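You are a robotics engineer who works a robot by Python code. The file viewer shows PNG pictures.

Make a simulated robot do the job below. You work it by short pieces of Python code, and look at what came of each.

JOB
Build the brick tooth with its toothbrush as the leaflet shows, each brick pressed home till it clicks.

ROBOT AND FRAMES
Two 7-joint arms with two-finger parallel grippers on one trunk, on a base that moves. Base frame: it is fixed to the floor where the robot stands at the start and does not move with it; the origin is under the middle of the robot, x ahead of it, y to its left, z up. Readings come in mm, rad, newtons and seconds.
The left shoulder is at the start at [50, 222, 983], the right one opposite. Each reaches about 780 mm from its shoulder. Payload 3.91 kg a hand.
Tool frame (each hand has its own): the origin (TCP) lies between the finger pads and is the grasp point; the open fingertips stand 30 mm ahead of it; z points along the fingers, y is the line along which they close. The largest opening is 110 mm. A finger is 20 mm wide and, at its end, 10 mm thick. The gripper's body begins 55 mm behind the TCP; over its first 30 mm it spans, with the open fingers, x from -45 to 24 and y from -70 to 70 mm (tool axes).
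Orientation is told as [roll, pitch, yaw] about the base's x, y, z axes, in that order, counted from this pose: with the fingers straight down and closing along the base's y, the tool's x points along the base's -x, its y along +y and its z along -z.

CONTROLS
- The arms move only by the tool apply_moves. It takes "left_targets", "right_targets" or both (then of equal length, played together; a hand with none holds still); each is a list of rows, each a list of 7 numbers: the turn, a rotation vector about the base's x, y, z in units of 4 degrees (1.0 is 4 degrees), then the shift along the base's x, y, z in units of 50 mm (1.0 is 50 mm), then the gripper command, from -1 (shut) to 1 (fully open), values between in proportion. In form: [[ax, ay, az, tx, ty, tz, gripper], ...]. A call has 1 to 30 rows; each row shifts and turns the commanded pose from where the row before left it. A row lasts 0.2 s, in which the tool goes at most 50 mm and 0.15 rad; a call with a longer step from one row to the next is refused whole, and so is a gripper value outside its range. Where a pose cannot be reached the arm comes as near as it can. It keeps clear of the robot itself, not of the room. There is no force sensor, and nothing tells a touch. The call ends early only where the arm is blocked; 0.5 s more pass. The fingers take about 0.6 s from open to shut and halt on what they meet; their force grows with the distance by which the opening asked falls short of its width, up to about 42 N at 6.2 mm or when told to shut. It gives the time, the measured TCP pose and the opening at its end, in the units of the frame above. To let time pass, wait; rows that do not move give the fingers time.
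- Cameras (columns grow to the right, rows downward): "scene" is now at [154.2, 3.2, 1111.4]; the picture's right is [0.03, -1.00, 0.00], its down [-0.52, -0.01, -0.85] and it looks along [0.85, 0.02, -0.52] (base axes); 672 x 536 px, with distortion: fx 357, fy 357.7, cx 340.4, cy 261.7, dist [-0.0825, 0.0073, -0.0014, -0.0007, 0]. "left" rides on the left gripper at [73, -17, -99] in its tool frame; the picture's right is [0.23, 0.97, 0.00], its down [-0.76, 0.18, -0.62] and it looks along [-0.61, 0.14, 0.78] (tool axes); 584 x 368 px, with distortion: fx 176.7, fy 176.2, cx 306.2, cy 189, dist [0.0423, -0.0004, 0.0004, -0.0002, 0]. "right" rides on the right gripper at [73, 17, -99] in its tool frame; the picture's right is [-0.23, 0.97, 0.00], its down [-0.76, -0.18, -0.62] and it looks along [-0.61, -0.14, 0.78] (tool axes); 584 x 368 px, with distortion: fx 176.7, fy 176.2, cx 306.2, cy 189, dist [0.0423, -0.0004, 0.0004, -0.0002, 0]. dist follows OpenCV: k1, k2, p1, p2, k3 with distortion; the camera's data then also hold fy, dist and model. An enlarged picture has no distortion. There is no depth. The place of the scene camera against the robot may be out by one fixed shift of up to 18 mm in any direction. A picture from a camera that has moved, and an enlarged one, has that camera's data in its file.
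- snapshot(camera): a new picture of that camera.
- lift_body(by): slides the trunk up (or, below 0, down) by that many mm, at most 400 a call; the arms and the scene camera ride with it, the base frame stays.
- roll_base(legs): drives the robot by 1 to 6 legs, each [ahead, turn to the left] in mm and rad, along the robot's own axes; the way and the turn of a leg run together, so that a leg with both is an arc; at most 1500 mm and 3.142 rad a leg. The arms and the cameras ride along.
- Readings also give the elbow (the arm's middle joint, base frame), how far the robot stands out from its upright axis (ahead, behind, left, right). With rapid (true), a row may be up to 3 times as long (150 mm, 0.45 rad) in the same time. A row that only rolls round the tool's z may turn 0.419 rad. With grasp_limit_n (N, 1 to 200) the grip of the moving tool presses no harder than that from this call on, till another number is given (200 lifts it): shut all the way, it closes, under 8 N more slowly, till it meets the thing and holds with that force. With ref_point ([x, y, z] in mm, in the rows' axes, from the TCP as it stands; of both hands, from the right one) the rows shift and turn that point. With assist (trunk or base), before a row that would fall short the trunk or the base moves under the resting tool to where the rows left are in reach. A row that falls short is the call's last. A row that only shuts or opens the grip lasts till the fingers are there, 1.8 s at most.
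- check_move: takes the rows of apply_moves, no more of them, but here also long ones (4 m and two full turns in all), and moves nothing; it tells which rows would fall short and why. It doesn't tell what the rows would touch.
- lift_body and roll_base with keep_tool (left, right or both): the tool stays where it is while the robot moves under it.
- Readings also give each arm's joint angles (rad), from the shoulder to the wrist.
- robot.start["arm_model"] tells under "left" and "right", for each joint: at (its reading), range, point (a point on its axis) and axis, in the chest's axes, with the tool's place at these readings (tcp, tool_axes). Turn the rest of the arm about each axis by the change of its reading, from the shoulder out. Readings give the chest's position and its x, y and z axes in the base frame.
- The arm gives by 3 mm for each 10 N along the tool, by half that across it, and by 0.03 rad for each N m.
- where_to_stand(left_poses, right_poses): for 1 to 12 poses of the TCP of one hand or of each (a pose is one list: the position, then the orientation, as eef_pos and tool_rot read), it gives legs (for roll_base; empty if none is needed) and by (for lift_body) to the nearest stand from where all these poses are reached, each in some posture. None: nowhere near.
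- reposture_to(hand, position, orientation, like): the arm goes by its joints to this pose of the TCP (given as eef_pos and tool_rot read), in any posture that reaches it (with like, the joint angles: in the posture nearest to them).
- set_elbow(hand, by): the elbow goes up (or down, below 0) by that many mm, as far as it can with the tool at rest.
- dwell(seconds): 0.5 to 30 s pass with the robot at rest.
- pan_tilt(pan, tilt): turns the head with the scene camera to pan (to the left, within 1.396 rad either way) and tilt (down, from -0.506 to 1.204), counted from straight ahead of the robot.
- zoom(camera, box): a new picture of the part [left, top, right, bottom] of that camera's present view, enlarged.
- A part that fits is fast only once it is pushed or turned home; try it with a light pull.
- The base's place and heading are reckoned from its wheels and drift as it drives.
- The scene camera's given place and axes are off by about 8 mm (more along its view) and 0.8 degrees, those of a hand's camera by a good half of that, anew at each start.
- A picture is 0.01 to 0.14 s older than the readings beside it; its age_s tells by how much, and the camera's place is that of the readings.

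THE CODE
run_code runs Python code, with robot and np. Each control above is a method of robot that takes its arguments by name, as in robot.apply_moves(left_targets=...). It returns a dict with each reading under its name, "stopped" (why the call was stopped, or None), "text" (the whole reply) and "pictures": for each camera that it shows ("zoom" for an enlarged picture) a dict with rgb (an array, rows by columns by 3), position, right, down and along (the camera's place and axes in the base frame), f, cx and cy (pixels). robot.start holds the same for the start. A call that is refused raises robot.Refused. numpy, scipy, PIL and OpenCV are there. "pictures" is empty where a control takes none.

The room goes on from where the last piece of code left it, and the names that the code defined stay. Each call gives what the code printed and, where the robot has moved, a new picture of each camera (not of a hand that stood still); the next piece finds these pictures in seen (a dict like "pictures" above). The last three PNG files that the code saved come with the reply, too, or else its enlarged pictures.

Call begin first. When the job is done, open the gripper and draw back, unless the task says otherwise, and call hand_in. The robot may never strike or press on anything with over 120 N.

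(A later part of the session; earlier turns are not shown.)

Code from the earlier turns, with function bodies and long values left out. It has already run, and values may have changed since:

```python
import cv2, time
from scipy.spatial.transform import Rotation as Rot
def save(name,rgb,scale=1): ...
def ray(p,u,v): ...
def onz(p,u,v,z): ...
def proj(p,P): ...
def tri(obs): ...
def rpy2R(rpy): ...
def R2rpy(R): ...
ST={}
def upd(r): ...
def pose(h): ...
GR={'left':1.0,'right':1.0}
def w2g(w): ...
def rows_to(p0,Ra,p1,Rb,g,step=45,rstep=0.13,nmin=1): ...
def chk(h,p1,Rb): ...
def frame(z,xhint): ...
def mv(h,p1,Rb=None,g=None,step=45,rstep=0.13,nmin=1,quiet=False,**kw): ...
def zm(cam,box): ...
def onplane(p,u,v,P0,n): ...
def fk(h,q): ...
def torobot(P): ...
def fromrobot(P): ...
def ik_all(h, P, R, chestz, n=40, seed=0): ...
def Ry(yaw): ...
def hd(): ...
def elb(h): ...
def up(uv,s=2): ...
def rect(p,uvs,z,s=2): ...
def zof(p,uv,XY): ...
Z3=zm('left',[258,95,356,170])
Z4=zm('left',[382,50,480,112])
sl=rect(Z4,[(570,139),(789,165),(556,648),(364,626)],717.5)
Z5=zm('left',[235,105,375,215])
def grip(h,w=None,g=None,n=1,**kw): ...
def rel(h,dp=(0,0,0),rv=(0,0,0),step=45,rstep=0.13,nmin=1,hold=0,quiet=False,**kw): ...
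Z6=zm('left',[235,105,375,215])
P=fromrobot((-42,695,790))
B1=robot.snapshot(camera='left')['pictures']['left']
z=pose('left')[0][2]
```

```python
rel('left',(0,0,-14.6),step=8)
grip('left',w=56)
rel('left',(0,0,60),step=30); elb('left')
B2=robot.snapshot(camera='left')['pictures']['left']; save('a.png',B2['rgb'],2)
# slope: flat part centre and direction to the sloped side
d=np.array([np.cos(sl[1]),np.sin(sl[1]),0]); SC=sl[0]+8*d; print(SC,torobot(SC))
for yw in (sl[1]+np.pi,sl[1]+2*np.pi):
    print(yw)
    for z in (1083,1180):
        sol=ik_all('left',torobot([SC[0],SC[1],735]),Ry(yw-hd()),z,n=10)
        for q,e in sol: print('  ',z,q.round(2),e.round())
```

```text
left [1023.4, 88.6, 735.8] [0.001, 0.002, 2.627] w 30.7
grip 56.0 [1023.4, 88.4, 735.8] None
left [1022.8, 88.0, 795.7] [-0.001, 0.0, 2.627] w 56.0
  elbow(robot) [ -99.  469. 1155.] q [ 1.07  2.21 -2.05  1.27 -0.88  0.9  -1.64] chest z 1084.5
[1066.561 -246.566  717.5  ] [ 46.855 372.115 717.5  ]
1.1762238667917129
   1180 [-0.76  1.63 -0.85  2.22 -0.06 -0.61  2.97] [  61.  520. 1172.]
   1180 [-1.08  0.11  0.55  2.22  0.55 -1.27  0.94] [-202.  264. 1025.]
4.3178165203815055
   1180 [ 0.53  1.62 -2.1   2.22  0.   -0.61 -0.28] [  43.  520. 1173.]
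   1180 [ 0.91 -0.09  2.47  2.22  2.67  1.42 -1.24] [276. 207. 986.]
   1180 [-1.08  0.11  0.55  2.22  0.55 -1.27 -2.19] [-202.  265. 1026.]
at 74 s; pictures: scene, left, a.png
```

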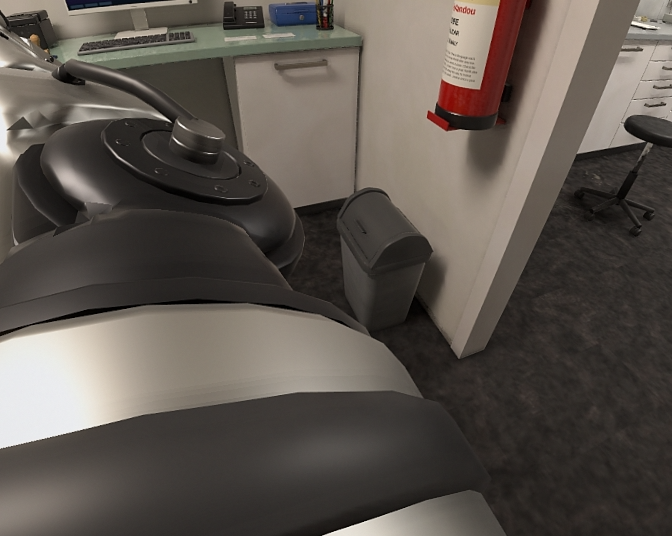

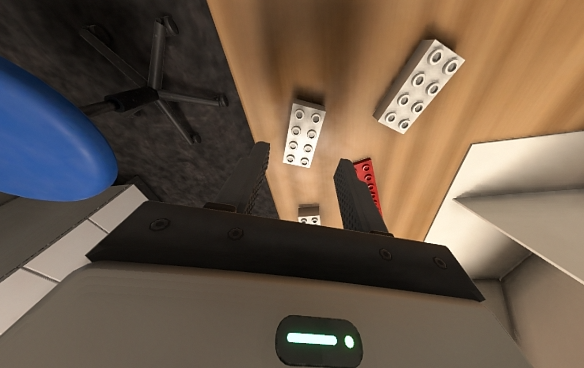

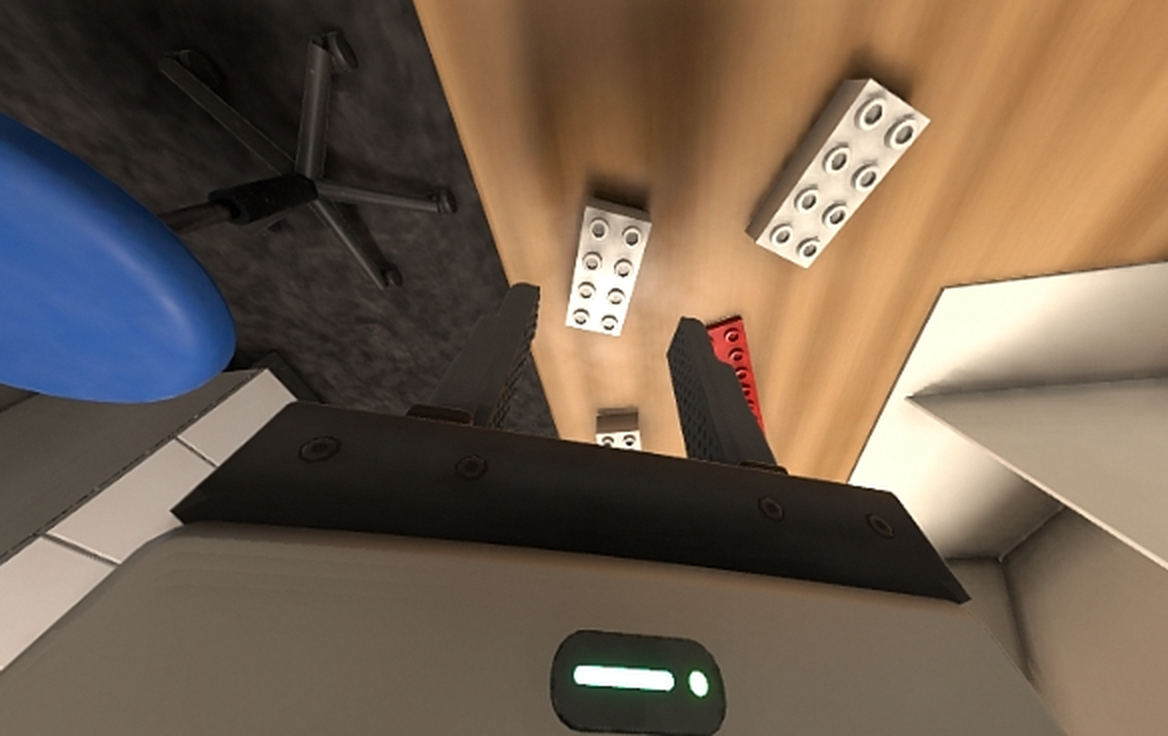

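```python
mv('left',fromrobot((70,520,800)),Ry(3.4)); elb('left')
r=upd(robot.lift_body(by=100)); elb('left')
print(chk('left',[SC[0],SC[1],790],Ry(4.318)))
```

```text
left at [1111.7 -105.2  799.6] err [ 1.7 -1.9 -0.4] rot err [ 0.    -0.004  0.003] w 56.0 t 75.7
  elbow(robot) [   8.  455. 1267.] q [ 0.22  2.31 -1.57  2.15 -0.98  0.27 -0.21] chest z 1082.1
  elbow(robot) [   7.  453. 1364.] q [ 0.23  2.31 -1.58  2.15 -0.98  0.27 -0.22] chest z 1182.5
every row is in reach
at 77 s; pictures: scene, right, left
```

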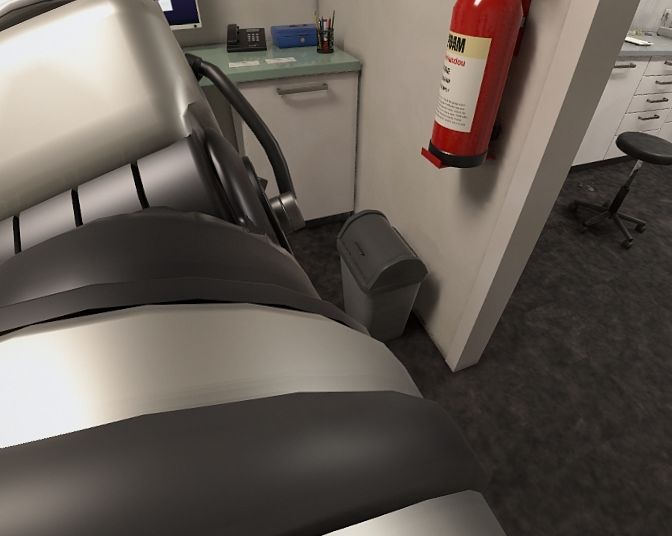

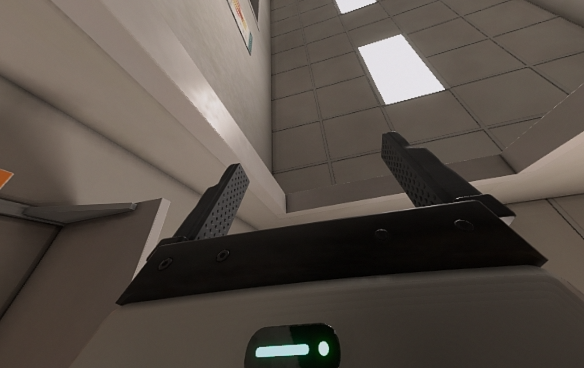

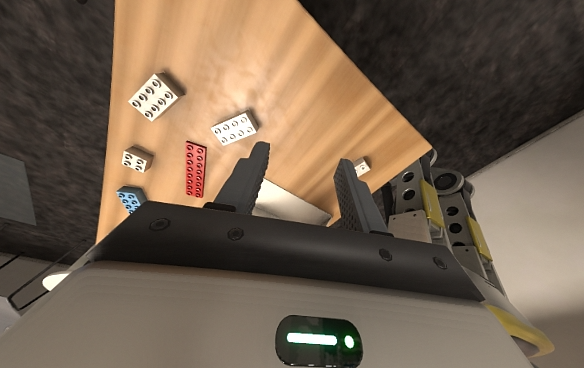

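```python
mv('left',fromrobot((62,450,830)),Ry(3.9),step=25); elb('left')
mv('left',[SC[0],SC[1],785],Ry(4.318),step=25); elb('left')
Z7=zm('left',[235,95,375,205]); save('a.png',Z7['rgb'],2)
```

```text
left at [1091.1 -171.2  829.8] err [-1.3  0.3 -0.2] rot err [-0.006  0.     0.005] w 56.0 t 78.7
  elbow(robot) [ 114.  487. 1304.] q [-0.44  2.1  -1.25  2.27 -0.65 -0.27  0.13] chest z 1182.5
left at [1067.9 -246.3  786.9] err [1.3 0.3 1.9] rot err [ 0.004  0.007 -0.003] w 56.0 t 80.0
  elbow(robot) [  99.  511. 1226.] q [-0.68  1.83 -0.99  2.37 -0.18 -0.6   0.04] chest z 1182.5
at 80 s; pictures: scene, left, a.png
```

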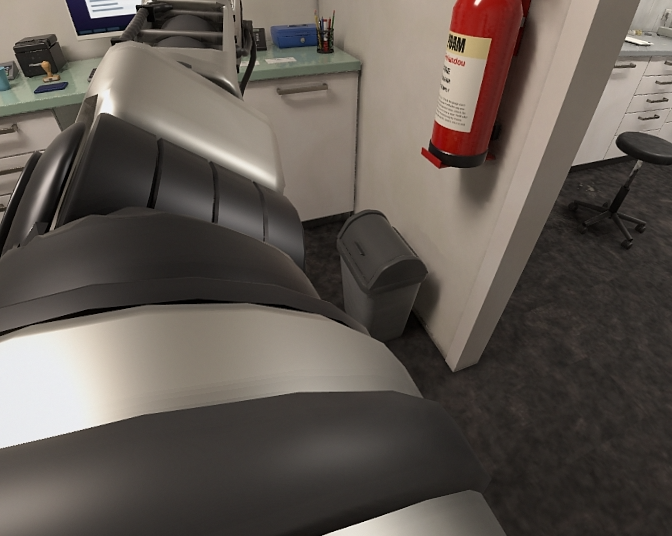

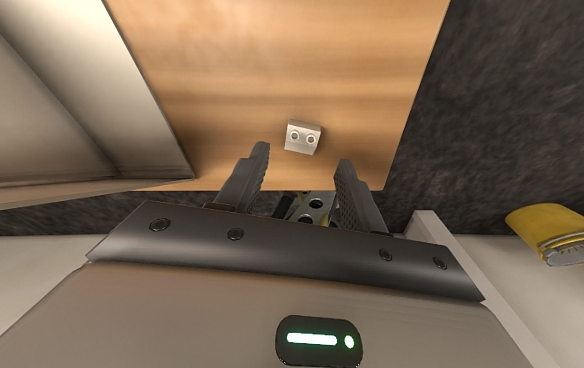

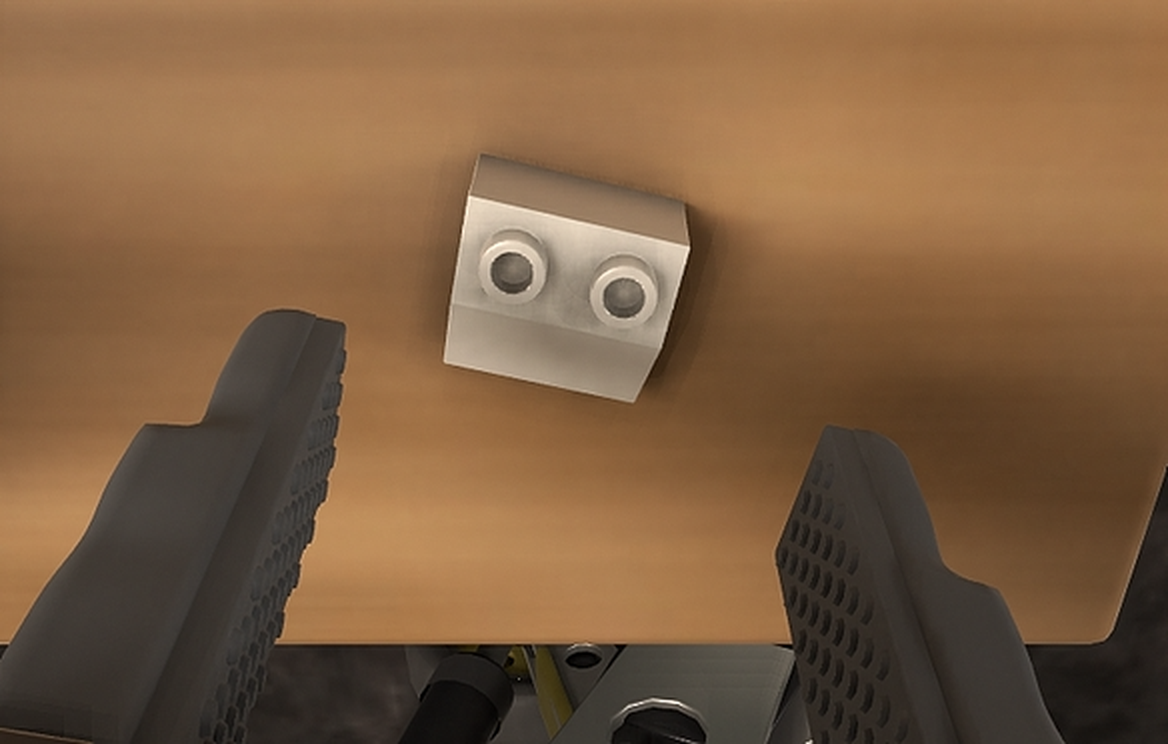

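```python
sl=rect(Z7,[(468,195),(451,303),(662,348),(690,247)],717.2); print(sl)
d=np.array([np.cos(sl[1]),np.sin(sl[1]),0]); T=sl[0]+4*d; T[2]=735
p=pose('left')[0]; print(T-p)
rel('left',T-p+[0,0,1],step=15); elb('left')
grip('left',g=-1,grasp_limit_n=25)
rel('left',(0,0,40),step=20); elb('left')
Z8=zm('left',[235,95,375,205]); save('a.png',Z8['rgb'],2)
```

```text
(array([1063.673, -236.486,  717.2  ]), np.float64(-1.9584867930154397), array([16. , 31.9, 15.8, 31.9]))
[ -5.739   6.111 -51.9  ]
left [1061.7, -241.9, 735.0] [-0.007, -0.002, -1.969] w 56.0
  elbow(robot) [  62.  517. 1176.] q [-0.72  1.63 -0.91  2.2  -0.09 -0.58 -0.15] chest z 1182.5
grip 30.8 [1061.8, -241.9, 734.9] None
left [1061.4, -239.0, 775.0] [-0.007, -0.003, -1.969] w 30.8
  elbow(robot) [  96.  513. 1213.] q [-0.74  1.81 -0.96  2.33 -0.23 -0.59  0.07] chest z 1182.1
at 83 s; pictures: scene, left, a.png
```

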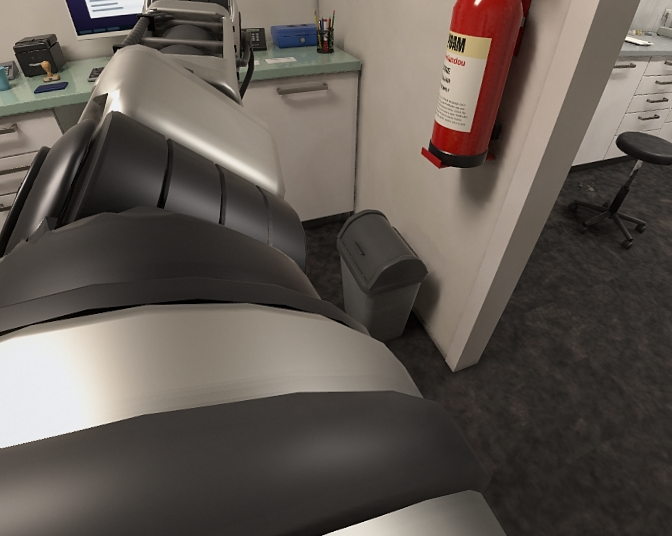

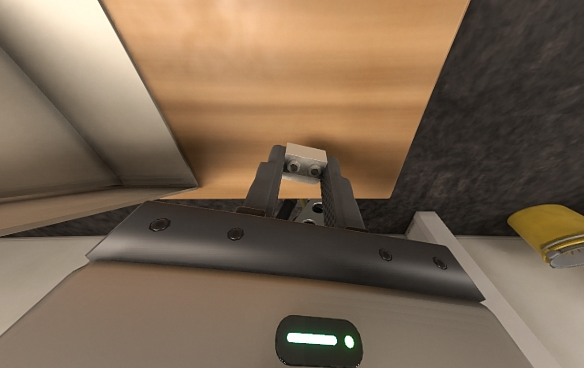

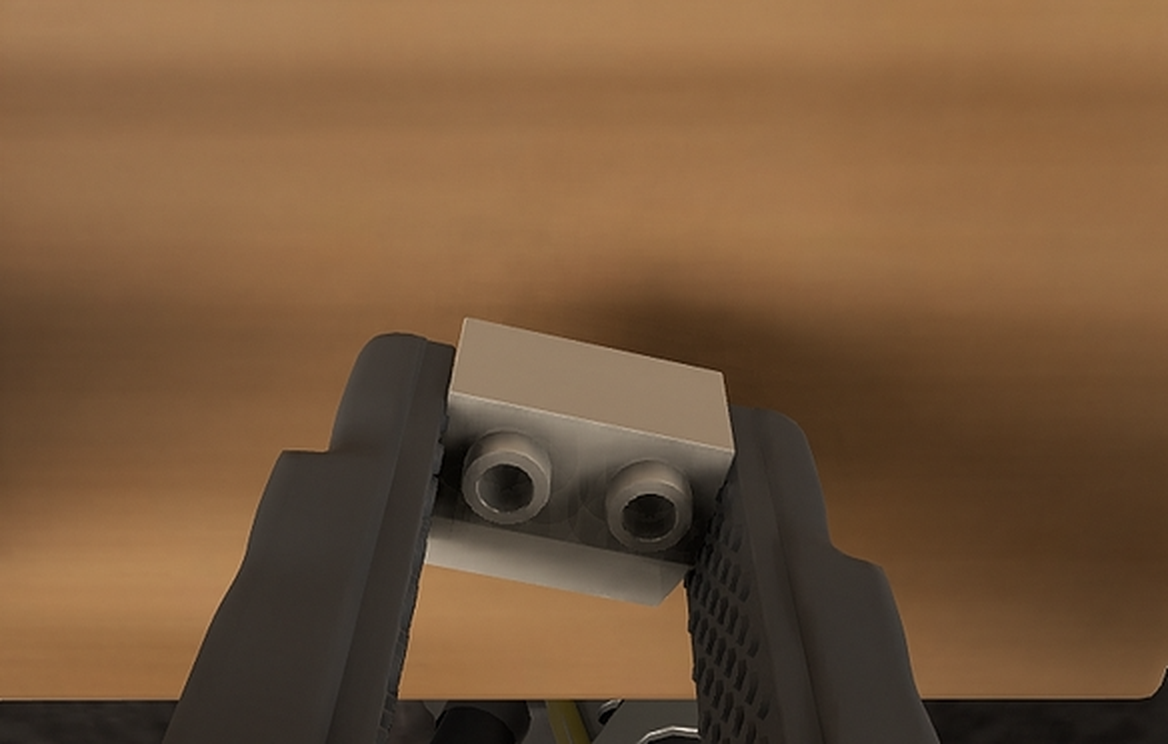

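```python
for P,yw in [((110,470,850),3.4),((220,480,980),2.0),((330,400,1120),0.8),((380,220,1150),0.0)]:
    t=chk('left',fromrobot(P),Ry(yw)); print(t.split('\n')[0])
    if not t.startswith('every'): break
    mv('left',fromrobot(P),Ry(yw)); elb('left')
print(ST['stands out'])
```

```text
every row is in reach
left at [1143.9 -157.   850.9] err [1.2 1.4 0.9] rot err [-0.002 -0.001 -0.004] w 30.8 t 85.4
  elbow(robot) [ 131.  466. 1330.] q [-0.45  2.22 -1.11  2.23 -0.73 -0.11 -0.18] chest z 1182.1
every row is in reach
left at [1253.1 -165.5  977.4] err [ 0.1 -1.8 -2.6] rot err [-0.004  0.     0.006] w 30.8 t 88.1
  elbow(robot) [  27.  444. 1380.] q [ 0.18  2.35 -0.92  2.17 -1.05  0.71 -1.1 ] chest z 1182.4
every row is in reach
left at [1350.1 -259.5 1121.5] err [-0.7 -1.3  1.5] rot err [ 0.    -0.001 -0.001] w 30.8 t 90.7
  elbow(robot) [  53.  453. 1370.] q [ 0.09  2.25 -0.12  1.98 -0.93  1.32 -1.95] chest z 1182.7
every row is in reach
left at [1374.5 -442.2 1153.1] err [-0.9  1.2  3.1] rot err [ 0.002 -0.001  0.   ] w 30.8 t 92.6
  elbow(robot) [ 167.  412. 1378.] q [-0.48  2.39  0.74  1.94 -0.88  1.4  -2.21] chest z 1183.4
[484.0, 293.0, 490.0, 311.0]
at 93 s; pictures: scene, left
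```

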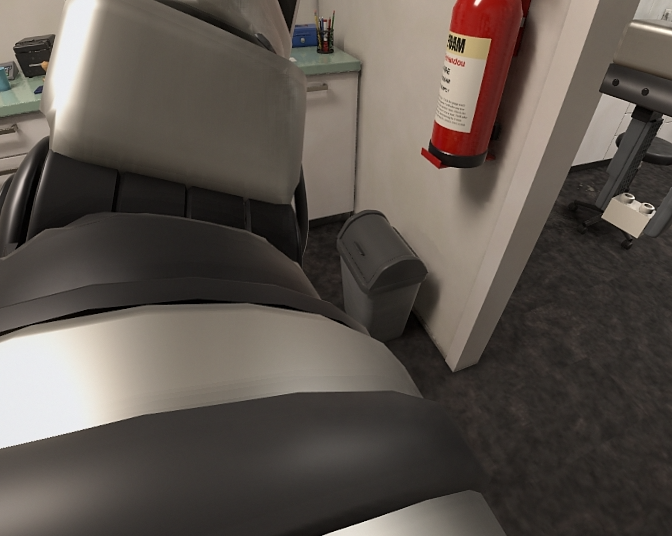

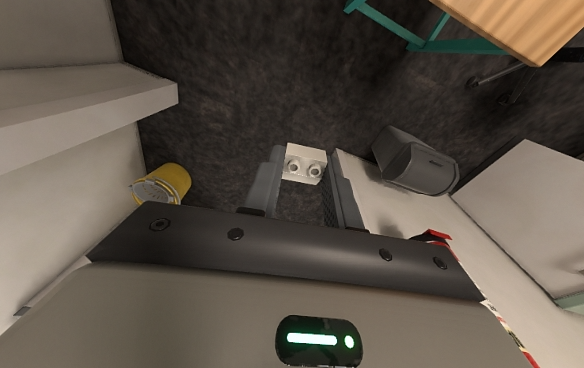

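```python
upd(robot.pan_tilt(pan=0.5,tilt=0.8))
r=upd(robot.roll_base(legs=[[0,0.09],[-470,0],[0,-0.09],[-330,0]])); print(r['stopped'],ST['robot x, y, heading'])
upd(robot.pan_tilt(pan=0.75,tilt=0.7))
```

```text
None [174.8, -546.7, -0.134]
at 101 s; pictures: scene, right, left
```

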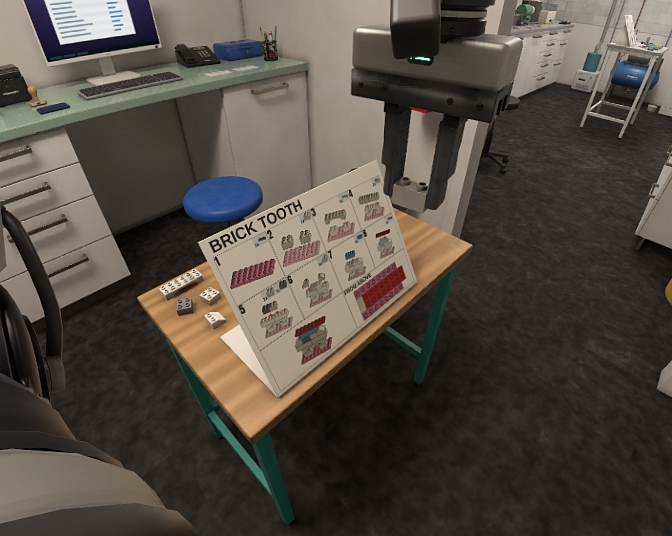

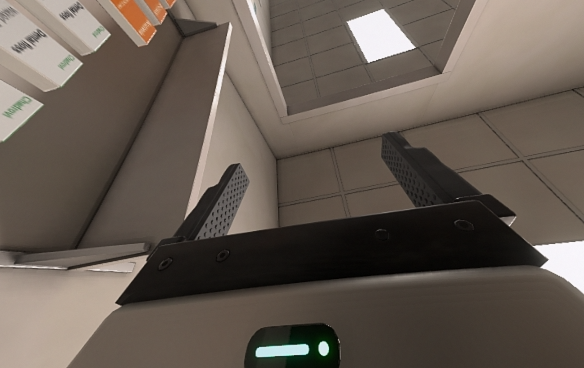

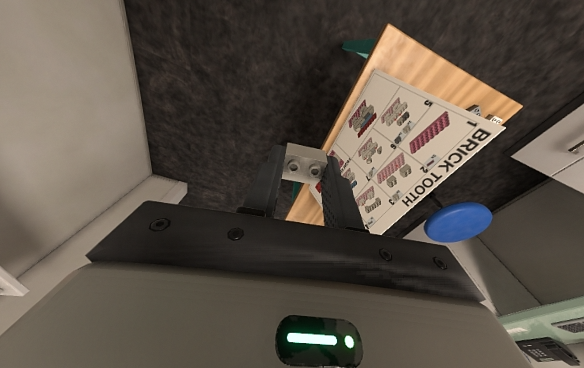

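```python
a=zm('scene',[212,205,324,295]); save('a.png',a['rgb'],1.6)
a=zm('scene',[235,255,347,345]); save('b.png',a['rgb'],1.6)
a=zm('scene',[265,295,377,385]); save('c.png',a['rgb'],1.6)
```

```text
at 101 s; pictures: a.png, b.png, c.png
```

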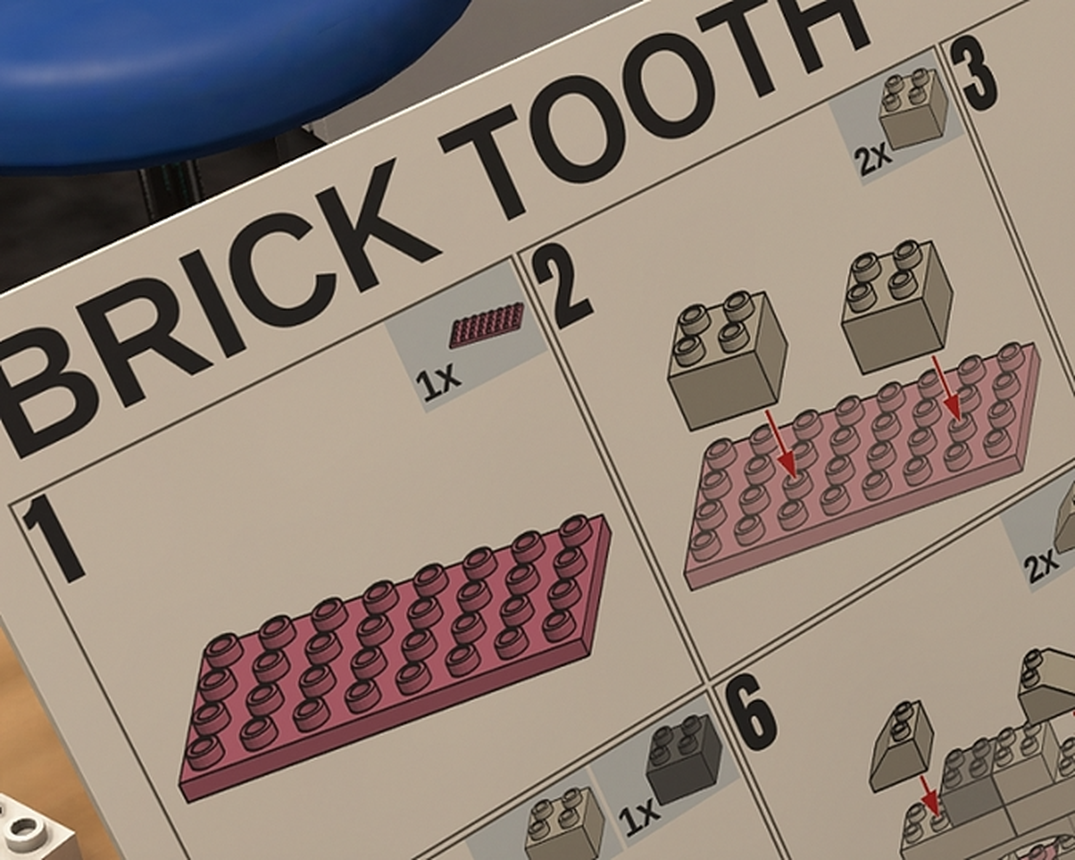

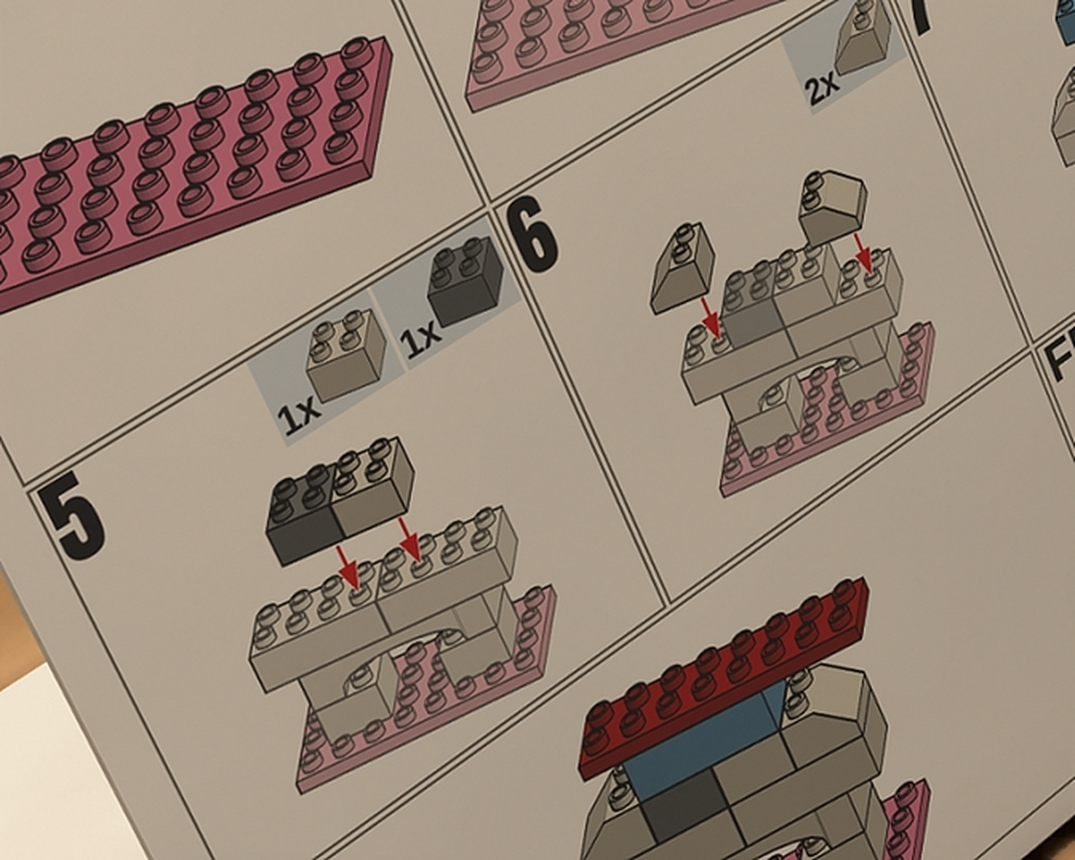

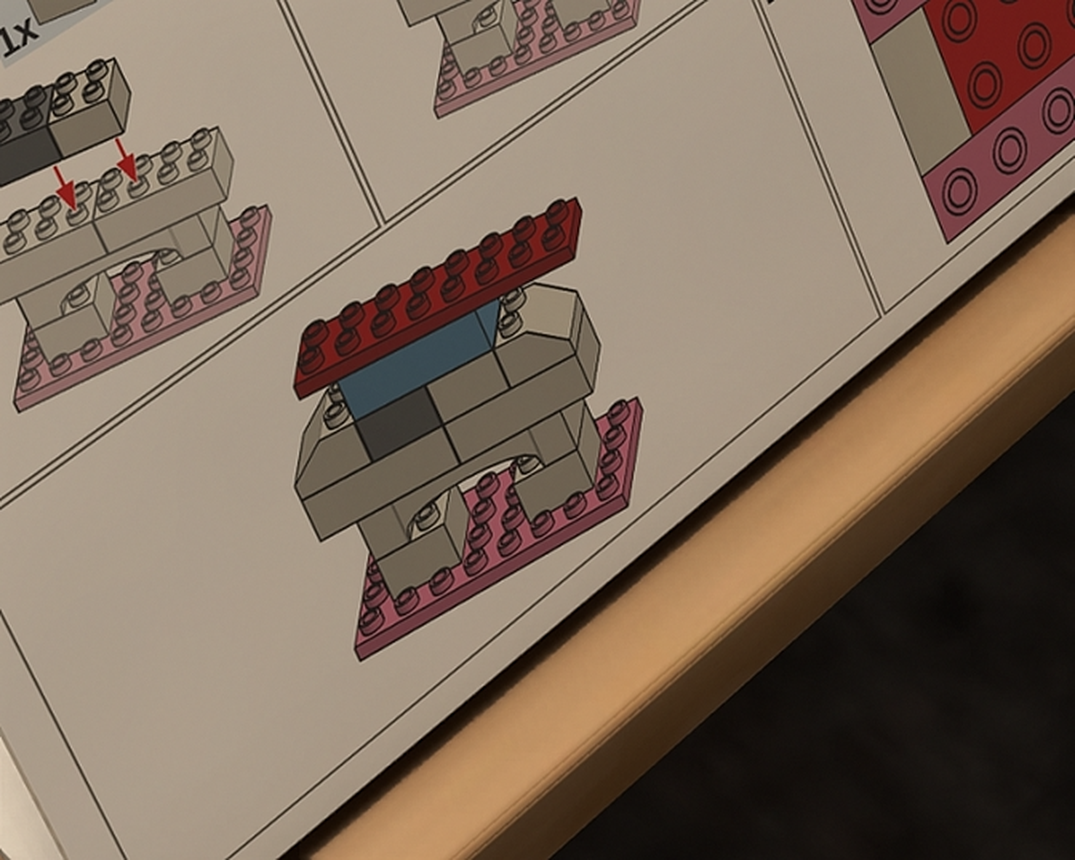

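```python
upd(robot.pan_tilt(pan=0.0,tilt=0.8))
r=upd(robot.roll_base(legs=[[-70,0],[0,1.85]])); print(r['stopped'],ST['robot x, y, heading'])
```

```text
None [107.4, -538.4, 1.762]
at 108 s; pictures: scene, right, left
```

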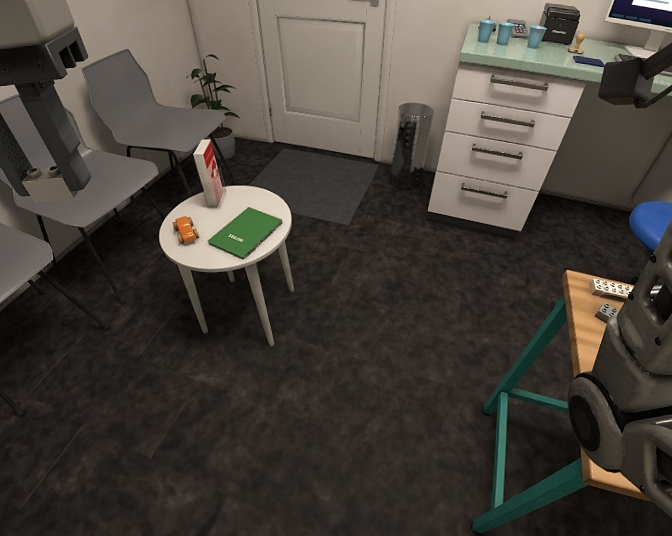

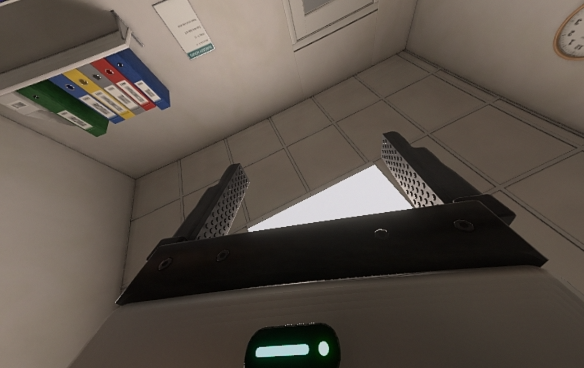

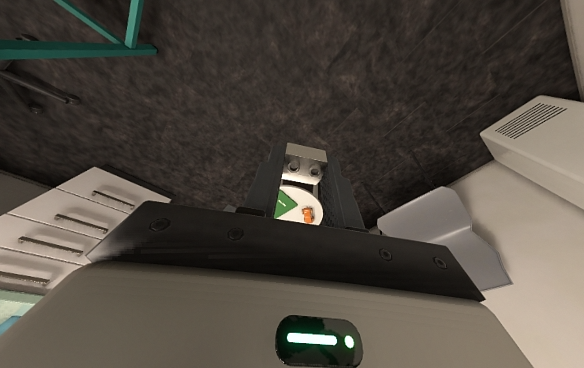

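```python
s=seen['scene']
for nm,uv,z in [('rleg1',(272,345),0),('rleg2',(204,333),0),('rleg3',(292,292),0),('rleg4',(232,281),0),('drawL',(428,212),60),('drawR',(520,232),60),('tlegL',(487,413),0),('tlegR',(477,530),0),('cNL',(565,270),695),('cNR',(586,484),695),('bin',(405,188),0)]:
    print(nm,onz(s,*uv,z).round())
for z in (450,520):
    print(z,[onz(s,*uv,z).round()[:2] for uv in [(160,232),(293,218),(222,271),(235,186),(275,250)]])
print('stool',[onz(B2,*up(uv),30).round()[:2] for uv in [(388,280),(445,202),(335,45),(185,65)]])
```

```text
rleg1 [-346.  306.    0.]
rleg2 [-650.  302.    0.]
rleg3 [-344.  593.    0.]
rleg4 [-647.  602.    0.]
drawL [ 256. 1244.   60.]
drawR [ 749. 1172.   60.]
tlegL [510. 178.   0.]
tlegR [ 460. -199.    0.]
cNL [489. 238. 695.]
cNR [ 423. -224.  695.]
bin [ 116. 1545.    0.]
450 [array([-749.,  420.]), array([-293.,  587.]), array([-442.,  285.]), array([-592.,  745.]), array([-304.,  411.])]
520 [array([-679.,  352.]), array([-262.,  505.]), array([-398.,  228.]), array([-535.,  649.]), array([-272.,  343.])]
stool [array([896., 714.]), array([1015.,  475.]), array([1276.,  513.]), array([1317.,  780.])]
at 108 s; pictures: none, as the robot has not moved
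```

```python
def wrap(a): return (a+np.pi)%(2*np.pi)-np.pi
def turn_to(th):
    r=upd(robot.roll_base(legs=[[0,float(wrap(th-hd()))]])); print('turn',r['stopped'],ST['robot x, y, heading'])
def drive_to(x,y):
    x0,y0,th=ST['robot x, y, heading']; a=np.arctan2(y-y0,x-x0)
    turn_to(a)
    r=upd(robot.roll_base(legs=[[float(np.hypot(x-x0,y-y0)),0]])); print('drive',r['stopped'],ST['robot x, y, heading'])
drive_to(70,50)
turn_to(np.arctan2(760-50,390-70))
upd(robot.pan_tilt(pan=-0.2,tilt=0.95))
```

```text
turn None [105.9, -537.8, 1.638]
drive None [65.9, 59.3, 1.64]
turn None [68.4, 58.0, 1.145]
at 116 s; pictures: scene, right, left
```

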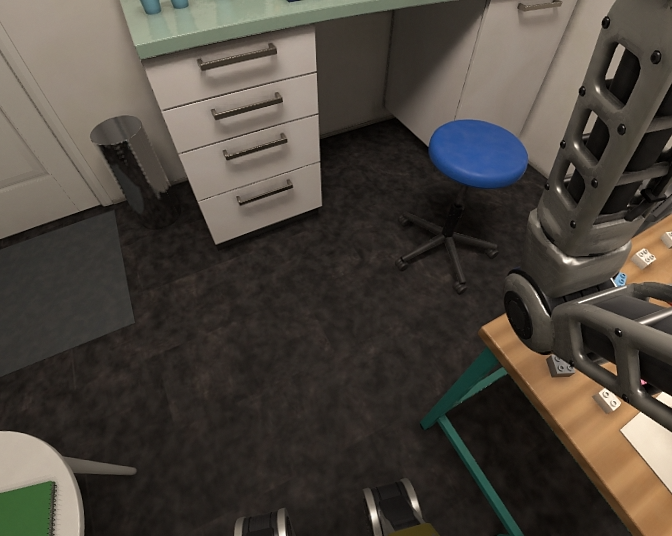

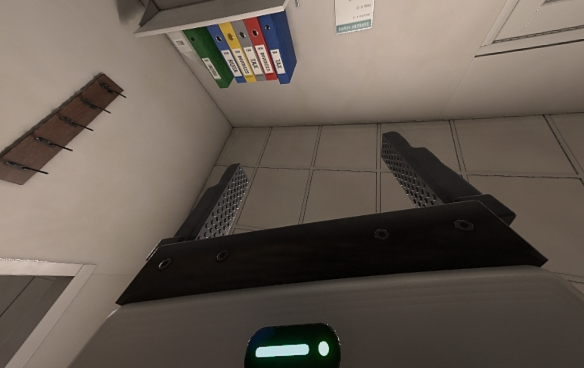

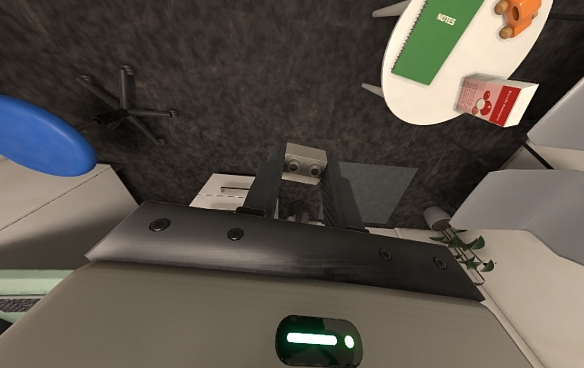

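```python
s=seen['scene']; OB={}
for nm,uv,z in [('wh1',(401,264),28),('wh3',(461,287),28),('wh4',(493,252),28),('wh2',(404,219),28),('drawL',(216,245),60),('drawR',(322,207),60),('leg',(423,427),0),('rleg',(134,470),0),('cNL',(480,327),695),('hand',(265,192),190)]:
    OB[nm]=onz(s,*uv,z); print(nm,OB[nm].round(),torobot(OB[nm]).round())
print('seat',[onz(s,*uv,520).round()[:2] for uv in [(429,145),(450,178),(490,187),(527,160),(470,120)]])
def clear(x,y,th):
    out={}
    for nm,r in [('wh1',40),('wh3',40),('leg',5),('rleg',15)]:
        d=OB[nm][:2]-[x,y]; a=np.cos(th)*d[0]+np.sin(th)*d[1]; b=-np.sin(th)*d[0]+np.cos(th)*d[1]
        out[nm]=np.hypot(max(a-260,-293-a,0),max(abs(b)-276,0))-r
    t=(OB['drawR']-OB['drawL'])[:2]; t/=np.linalg.norm(t); n=np.array([t[1],-t[0]])
    out['draw']=min((np.array([x+np.cos(th)*a-np.sin(th)*b,y+np.sin(th)*a+np.cos(th)*b])-OB['drawL'][:2])@n for a in(260,-293) for b in (276,-276))-35
    return out
def sim(st,legs):
    x,y,th=st
    for a,t in legs:
        m={}
        for i in range(40):
            th+=t/80; x+=a/40*np.cos(th); y+=a/40*np.sin(th); th+=t/80
            for k,v in clear(x,y,th).items(): m[k]=min(m.get(k,1e9),v)
        print((a,t),np.round([x,y,th],2),{k:round(v) for k,v in m.items()})
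sim(ST['robot x, y, heading'],[(720,0),(0,-2.15),(210,0),(0,-0.705),(40,0)])
```

```text
wh1 [864. 725.  28.] [ 937. -449.   28.]
wh3 [988. 492.  28.] [ 775. -659.   28.]
wh4 [1241.  531.   28.] [ 915. -872.   28.]
wh2 [1049.  911.   28.] [1182. -541.   28.]
drawL [ 262. 1260.   60.] [1175.  320.   60.]
drawR [ 764. 1175.   60.] [1305. -172.   60.]
leg [497. 190.   0.] [ 298. -336.    0.]
rleg [-350.  627.    0.] [345. 616.   0.]
cNL [497. 238. 695.] [ 342. -316.  695.]
hand [ 547. 1289.  190.] [1319.   72.  190.]
seat [array([991., 821.]), array([925., 661.]), array([999., 559.]), array([1212.,  572.]), array([1229.,  843.])]
(720, 0) [365.79 713.71   1.14] {'wh1': 133, 'wh3': 343, 'leg': 55, 'rleg': 325, 'draw': 165}
(0, -2.15) [365.79 713.71  -1.  ] {'wh1': 80, 'wh3': 242, 'leg': 133, 'rleg': 303, 'draw': 84}
(210, 0) [478.37 536.44  -1.  ] {'wh1': 111, 'wh3': 100, 'leg': 37, 'rleg': 360, 'draw': 88}
(0, -0.705) [478.37 536.44  -1.71] {'wh1': 40, 'wh3': 103, 'leg': 40, 'rleg': 425, 'draw': 240}
(40, 0) [472.82 496.82  -1.71] {'wh1': 40, 'wh3': 195, 'leg': 35, 'rleg': 542, 'draw': 343}
at 116 s; pictures: none, as the robot has not moved
```

```python
r=upd(robot.roll_base(legs=[[715,0]])); print(r['stopped'],ST['robot x, y, heading'])
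turn_to(-1.0)
upd(robot.pan_tilt(pan=0.1,tilt=1.15))
```

```text
None [360.4, 692.0, 1.126]
turn None [357.5, 685.1, -0.985]
at 126 s; pictures: scene, right, left
```

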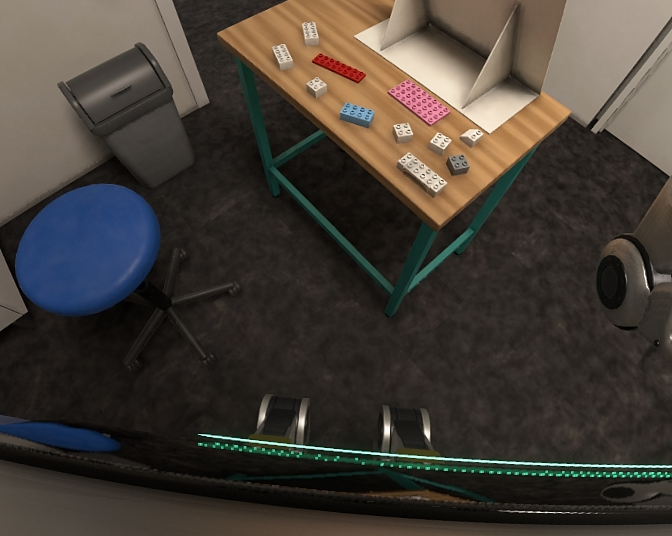

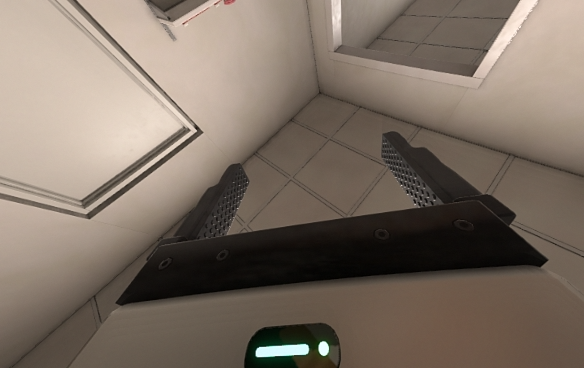

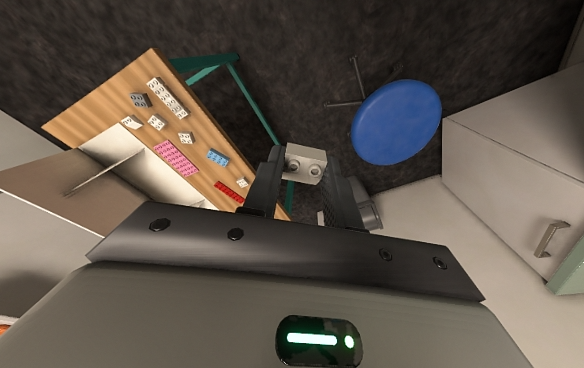

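```python
s=seen['scene']
for nm,uv,z in [('wh1',(208,359),28),('wh3',(236,289),28),('wh2',(130,363),28),('leg',(388,317),0),('cNL',(438,226),695),('cFL',(217,35),695),('cNR',(571,114),695)]:
    OB[nm]=onz(s,*uv,z); print(nm,OB[nm].round(),torobot(OB[nm]).round())
print('wheels',[torobot(onz(s,*uv,75)).round() for uv in [(262,398),(310,402),(381,408),(428,412)]])
sim(ST['robot x, y, heading'],[(0,0.06),(195,0),(0,-0.785),(35,0)])
```

```text
wh1 [895. 741.  28.] [251. 479.  28.]
wh3 [1003.  501.   28.] [510. 435.  28.]
wh2 [1095.  930.   28.] [204. 750.  28.]
leg [512. 224.   0.] [ 469. -126.    0.]
cNL [494. 239. 695.] [ 447. -133.  695.]
cFL [1229.  115.  695.] [957. 411. 695.]
cNR [ 414. -203.  695.] [ 771. -444.  695.]
wheels [array([146., 262.,  75.]), array([151., 110.,  75.]), array([ 154., -111.,   75.]), array([ 155., -258.,   75.])]
(0, 0.06) [357.5  685.1   -0.92] {'wh1': 148, 'wh3': 257, 'leg': 196, 'rleg': 320, 'draw': 114}
(195, 0) [474.86 529.37  -0.92] {'wh1': 147, 'wh3': 111, 'leg': 1, 'rleg': 322, 'draw': 118}
(0, -0.785) [474.86 529.37  -1.71] {'wh1': 71, 'wh3': 113, 'leg': 4, 'rleg': 415, 'draw': 248}
(35, 0) [470.   494.71  -1.71] {'wh1': 71, 'wh3': 211, 'leg': -3, 'rleg': 539, 'draw': 350}
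at 126 s; pictures: none, as the robot has not moved
```

```python
Rv=rpy2R([0,0.7,hd()-0.3]); P=fromrobot((380,240,1080))
t=chk('left',P,Rv); print(t)
if t.startswith('every'):
    mv('left',P,Rv); elb('left')
    C1=robot.snapshot(camera='left')['pictures']['left']; save('a.png',C1['rgb'],2)
```

```text
every row is in reach
left at [ 767.7  501.  1079.5] err [ 0.1 -0.1 -0.5] rot err [-0.001  0.003 -0.   ] w 30.8 t 128.0
  elbow(robot) [ 278.  374. 1301.] q [-1.04  2.57  0.9   1.52 -0.81  1.91 -2.72] chest z 1182.4
at 128 s; pictures: scene, left, a.png
```

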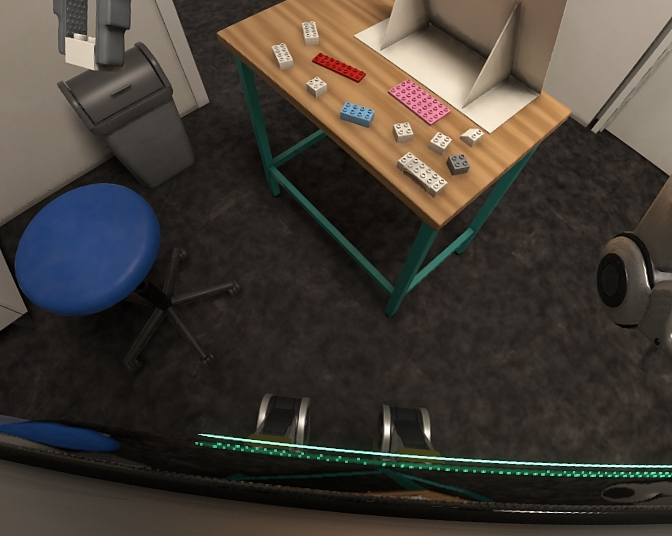

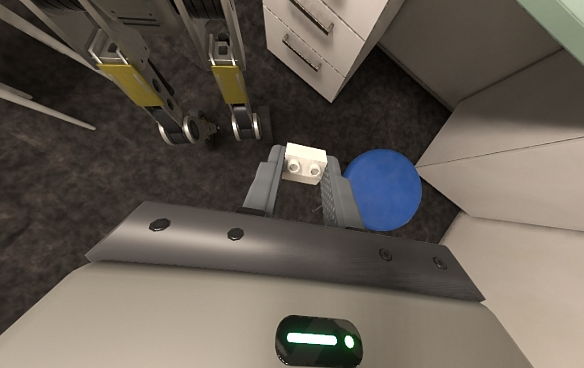

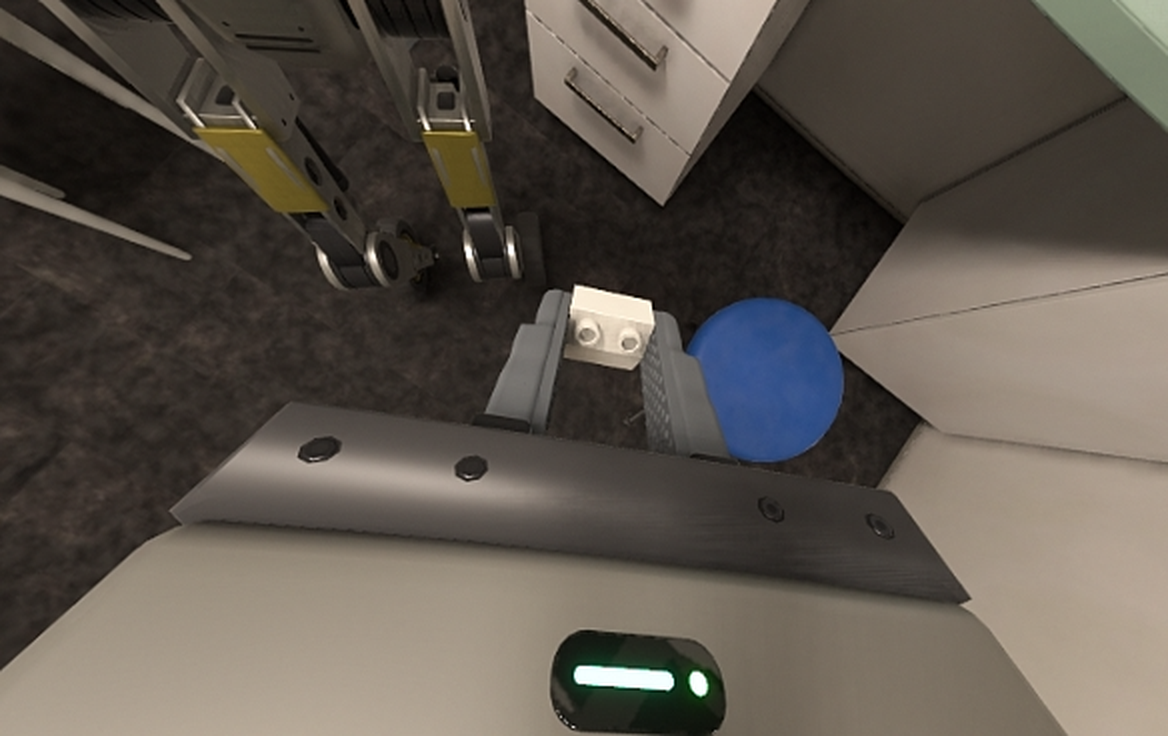

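```python
s=seen['scene']
print('kneeR',torobot(tri([(C1,*up((350,268))),(s,405,428)])).round())
print('kneeL',torobot(tri([(C1,*up((492,258))),(s,284,420)])).round())
for uv in [(528,212),(535,295),(542,250),(410,222),(425,297),(437,257)]: print(uv,torobot(onz(C1,*up(uv),110)).round())
print('seat',[onz(C1,*up(uv),z).round() for z in (520,) for uv in [(690,350),(760,298),(843,375),(765,461)]])
print('seat',[onz(s,*uv,520).round() for uv in [(160,225),(120,297),(70,314),(16,265),(105,184)]])
```

```text
kneeR [ 111. -130.  461.]
kneeL [101. 122. 445.]
(528, 212) [-145.  189.  110.]
(535, 295) [105. 178. 110.]
(542, 250) [-29. 215. 110.]
(410, 222) [-129. -141.  110.]
(425, 297) [  86. -130.  110.]
(437, 257) [-26. -83. 110.]
seat [array([953., 665., 520.]), array([1039.,  830.,  520.]), array([1276.,  771.,  520.]), array([1197.,  533.,  520.])]
seat [array([1034.,  546.,  520.]), array([960., 722., 520.]), array([1018.,  823.,  520.]), array([1234.,  848.,  520.]), array([1250.,  562.,  520.])]
at 128 s; pictures: none, as the robot has not moved
```

```python
mv('left',fromrobot((380,220,1150)),Ry(hd())); elb('left')
drive_to(626,545)
turn_to(-1.738)
upd(robot.pan_tilt(pan=0.1,tilt=1.1))
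```

```text
left at [ 751.6  489.1 1151.5] err [ 0.7 -1.   1.5] rot err [ 0.002 -0.001  0.006] w 30.8 t 129.6
  elbow(robot) [ 189.  437. 1344.] q [-0.66  2.31  0.98  1.93 -0.99  1.52 -2.24] chest z 1184.9
turn None [358.6, 689.3, -0.473]
drive stopped in leg 1: the robot was blocked; the commanded pose is now the measured one [616.3, 557.4, -0.478]
turn None [614.6, 555.8, -1.767]
at 144 s; pictures: scene, right, left
```

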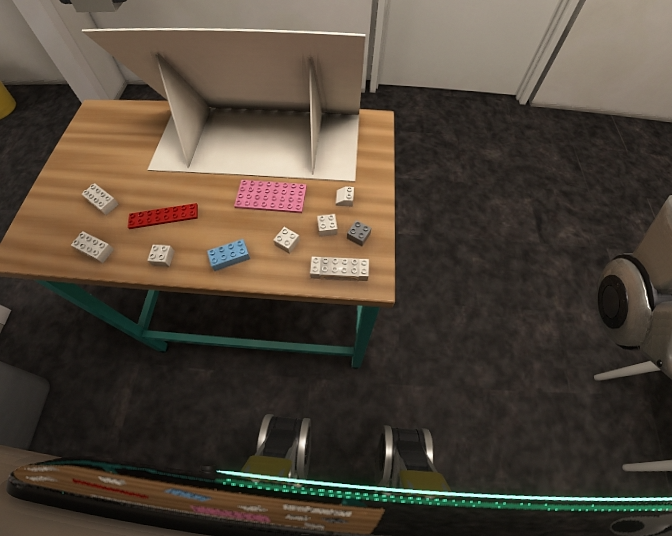

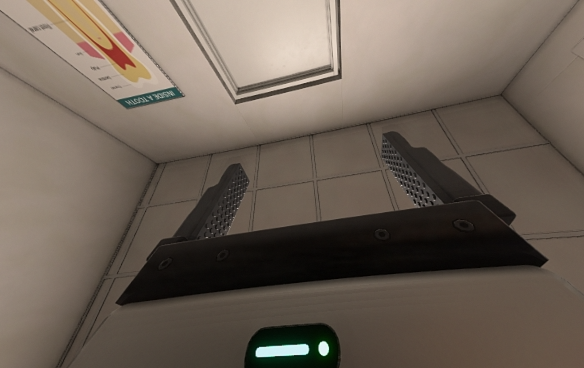

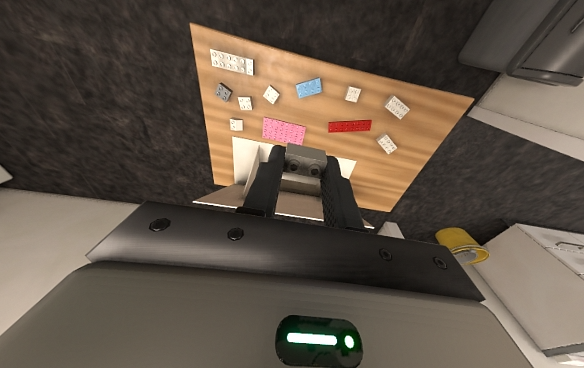

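```python
T0=seen['scene']
Rv=rpy2R([0,0,hd()+0.6]); Rv=Rot.from_rotvec(0.5*np.array([np.cos(hd()+0.6+np.pi/2),np.sin(hd()+0.6+np.pi/2),0])).as_matrix()@Rv
P=fromrobot((330,380,1080))
t=chk('left',P,Rv); print(t)
if t.startswith('every'):
    mv('left',P,Rv); elb('left')
    C2=robot.snapshot(camera='left')['pictures']['left']
    im=cv2.resize(C2['rgb'],None,fx=2,fy=2,interpolation=cv2.INTER_CUBIC)
    for k in ('wh1','wh2','wh3','cNL'):
        u,v=proj(C2,OB[k])[0]; cv2.circle(im,(int(2*u),int(2*v)),4,(255,0,0),1)
    save('a.png',im)
for nm,uv,z in [('cNL',(395,302),695),('cNR',(394,111),695),('cFR',(81,101),695),('leg',(357,367),0)]: print(nm,onz(T0,*uv,z).round(),torobot(onz(T0,*uv,z)).round())
```

```text
every row is in reach
left at [ 923.6  158.2 1079.8] err [ 0.6  0.1 -0.2] rot err [0.003 0.001 0.003] w 30.8 t 145.9
  elbow(robot) [ 127.  502. 1257.] q [-0.66  1.88  0.66  1.7  -0.92  1.82 -2.18] chest z 1184.6
cNL [488. 242. 695.] [332. -63. 695.]
cNR [ 411. -215.  695.] [796. -49. 695.]
cFR [1169. -349.  695.] [780. 720. 695.]
leg [520. 219.   0.] [349. -27.   0.]
at 146 s; pictures: scene, left, a.png
```

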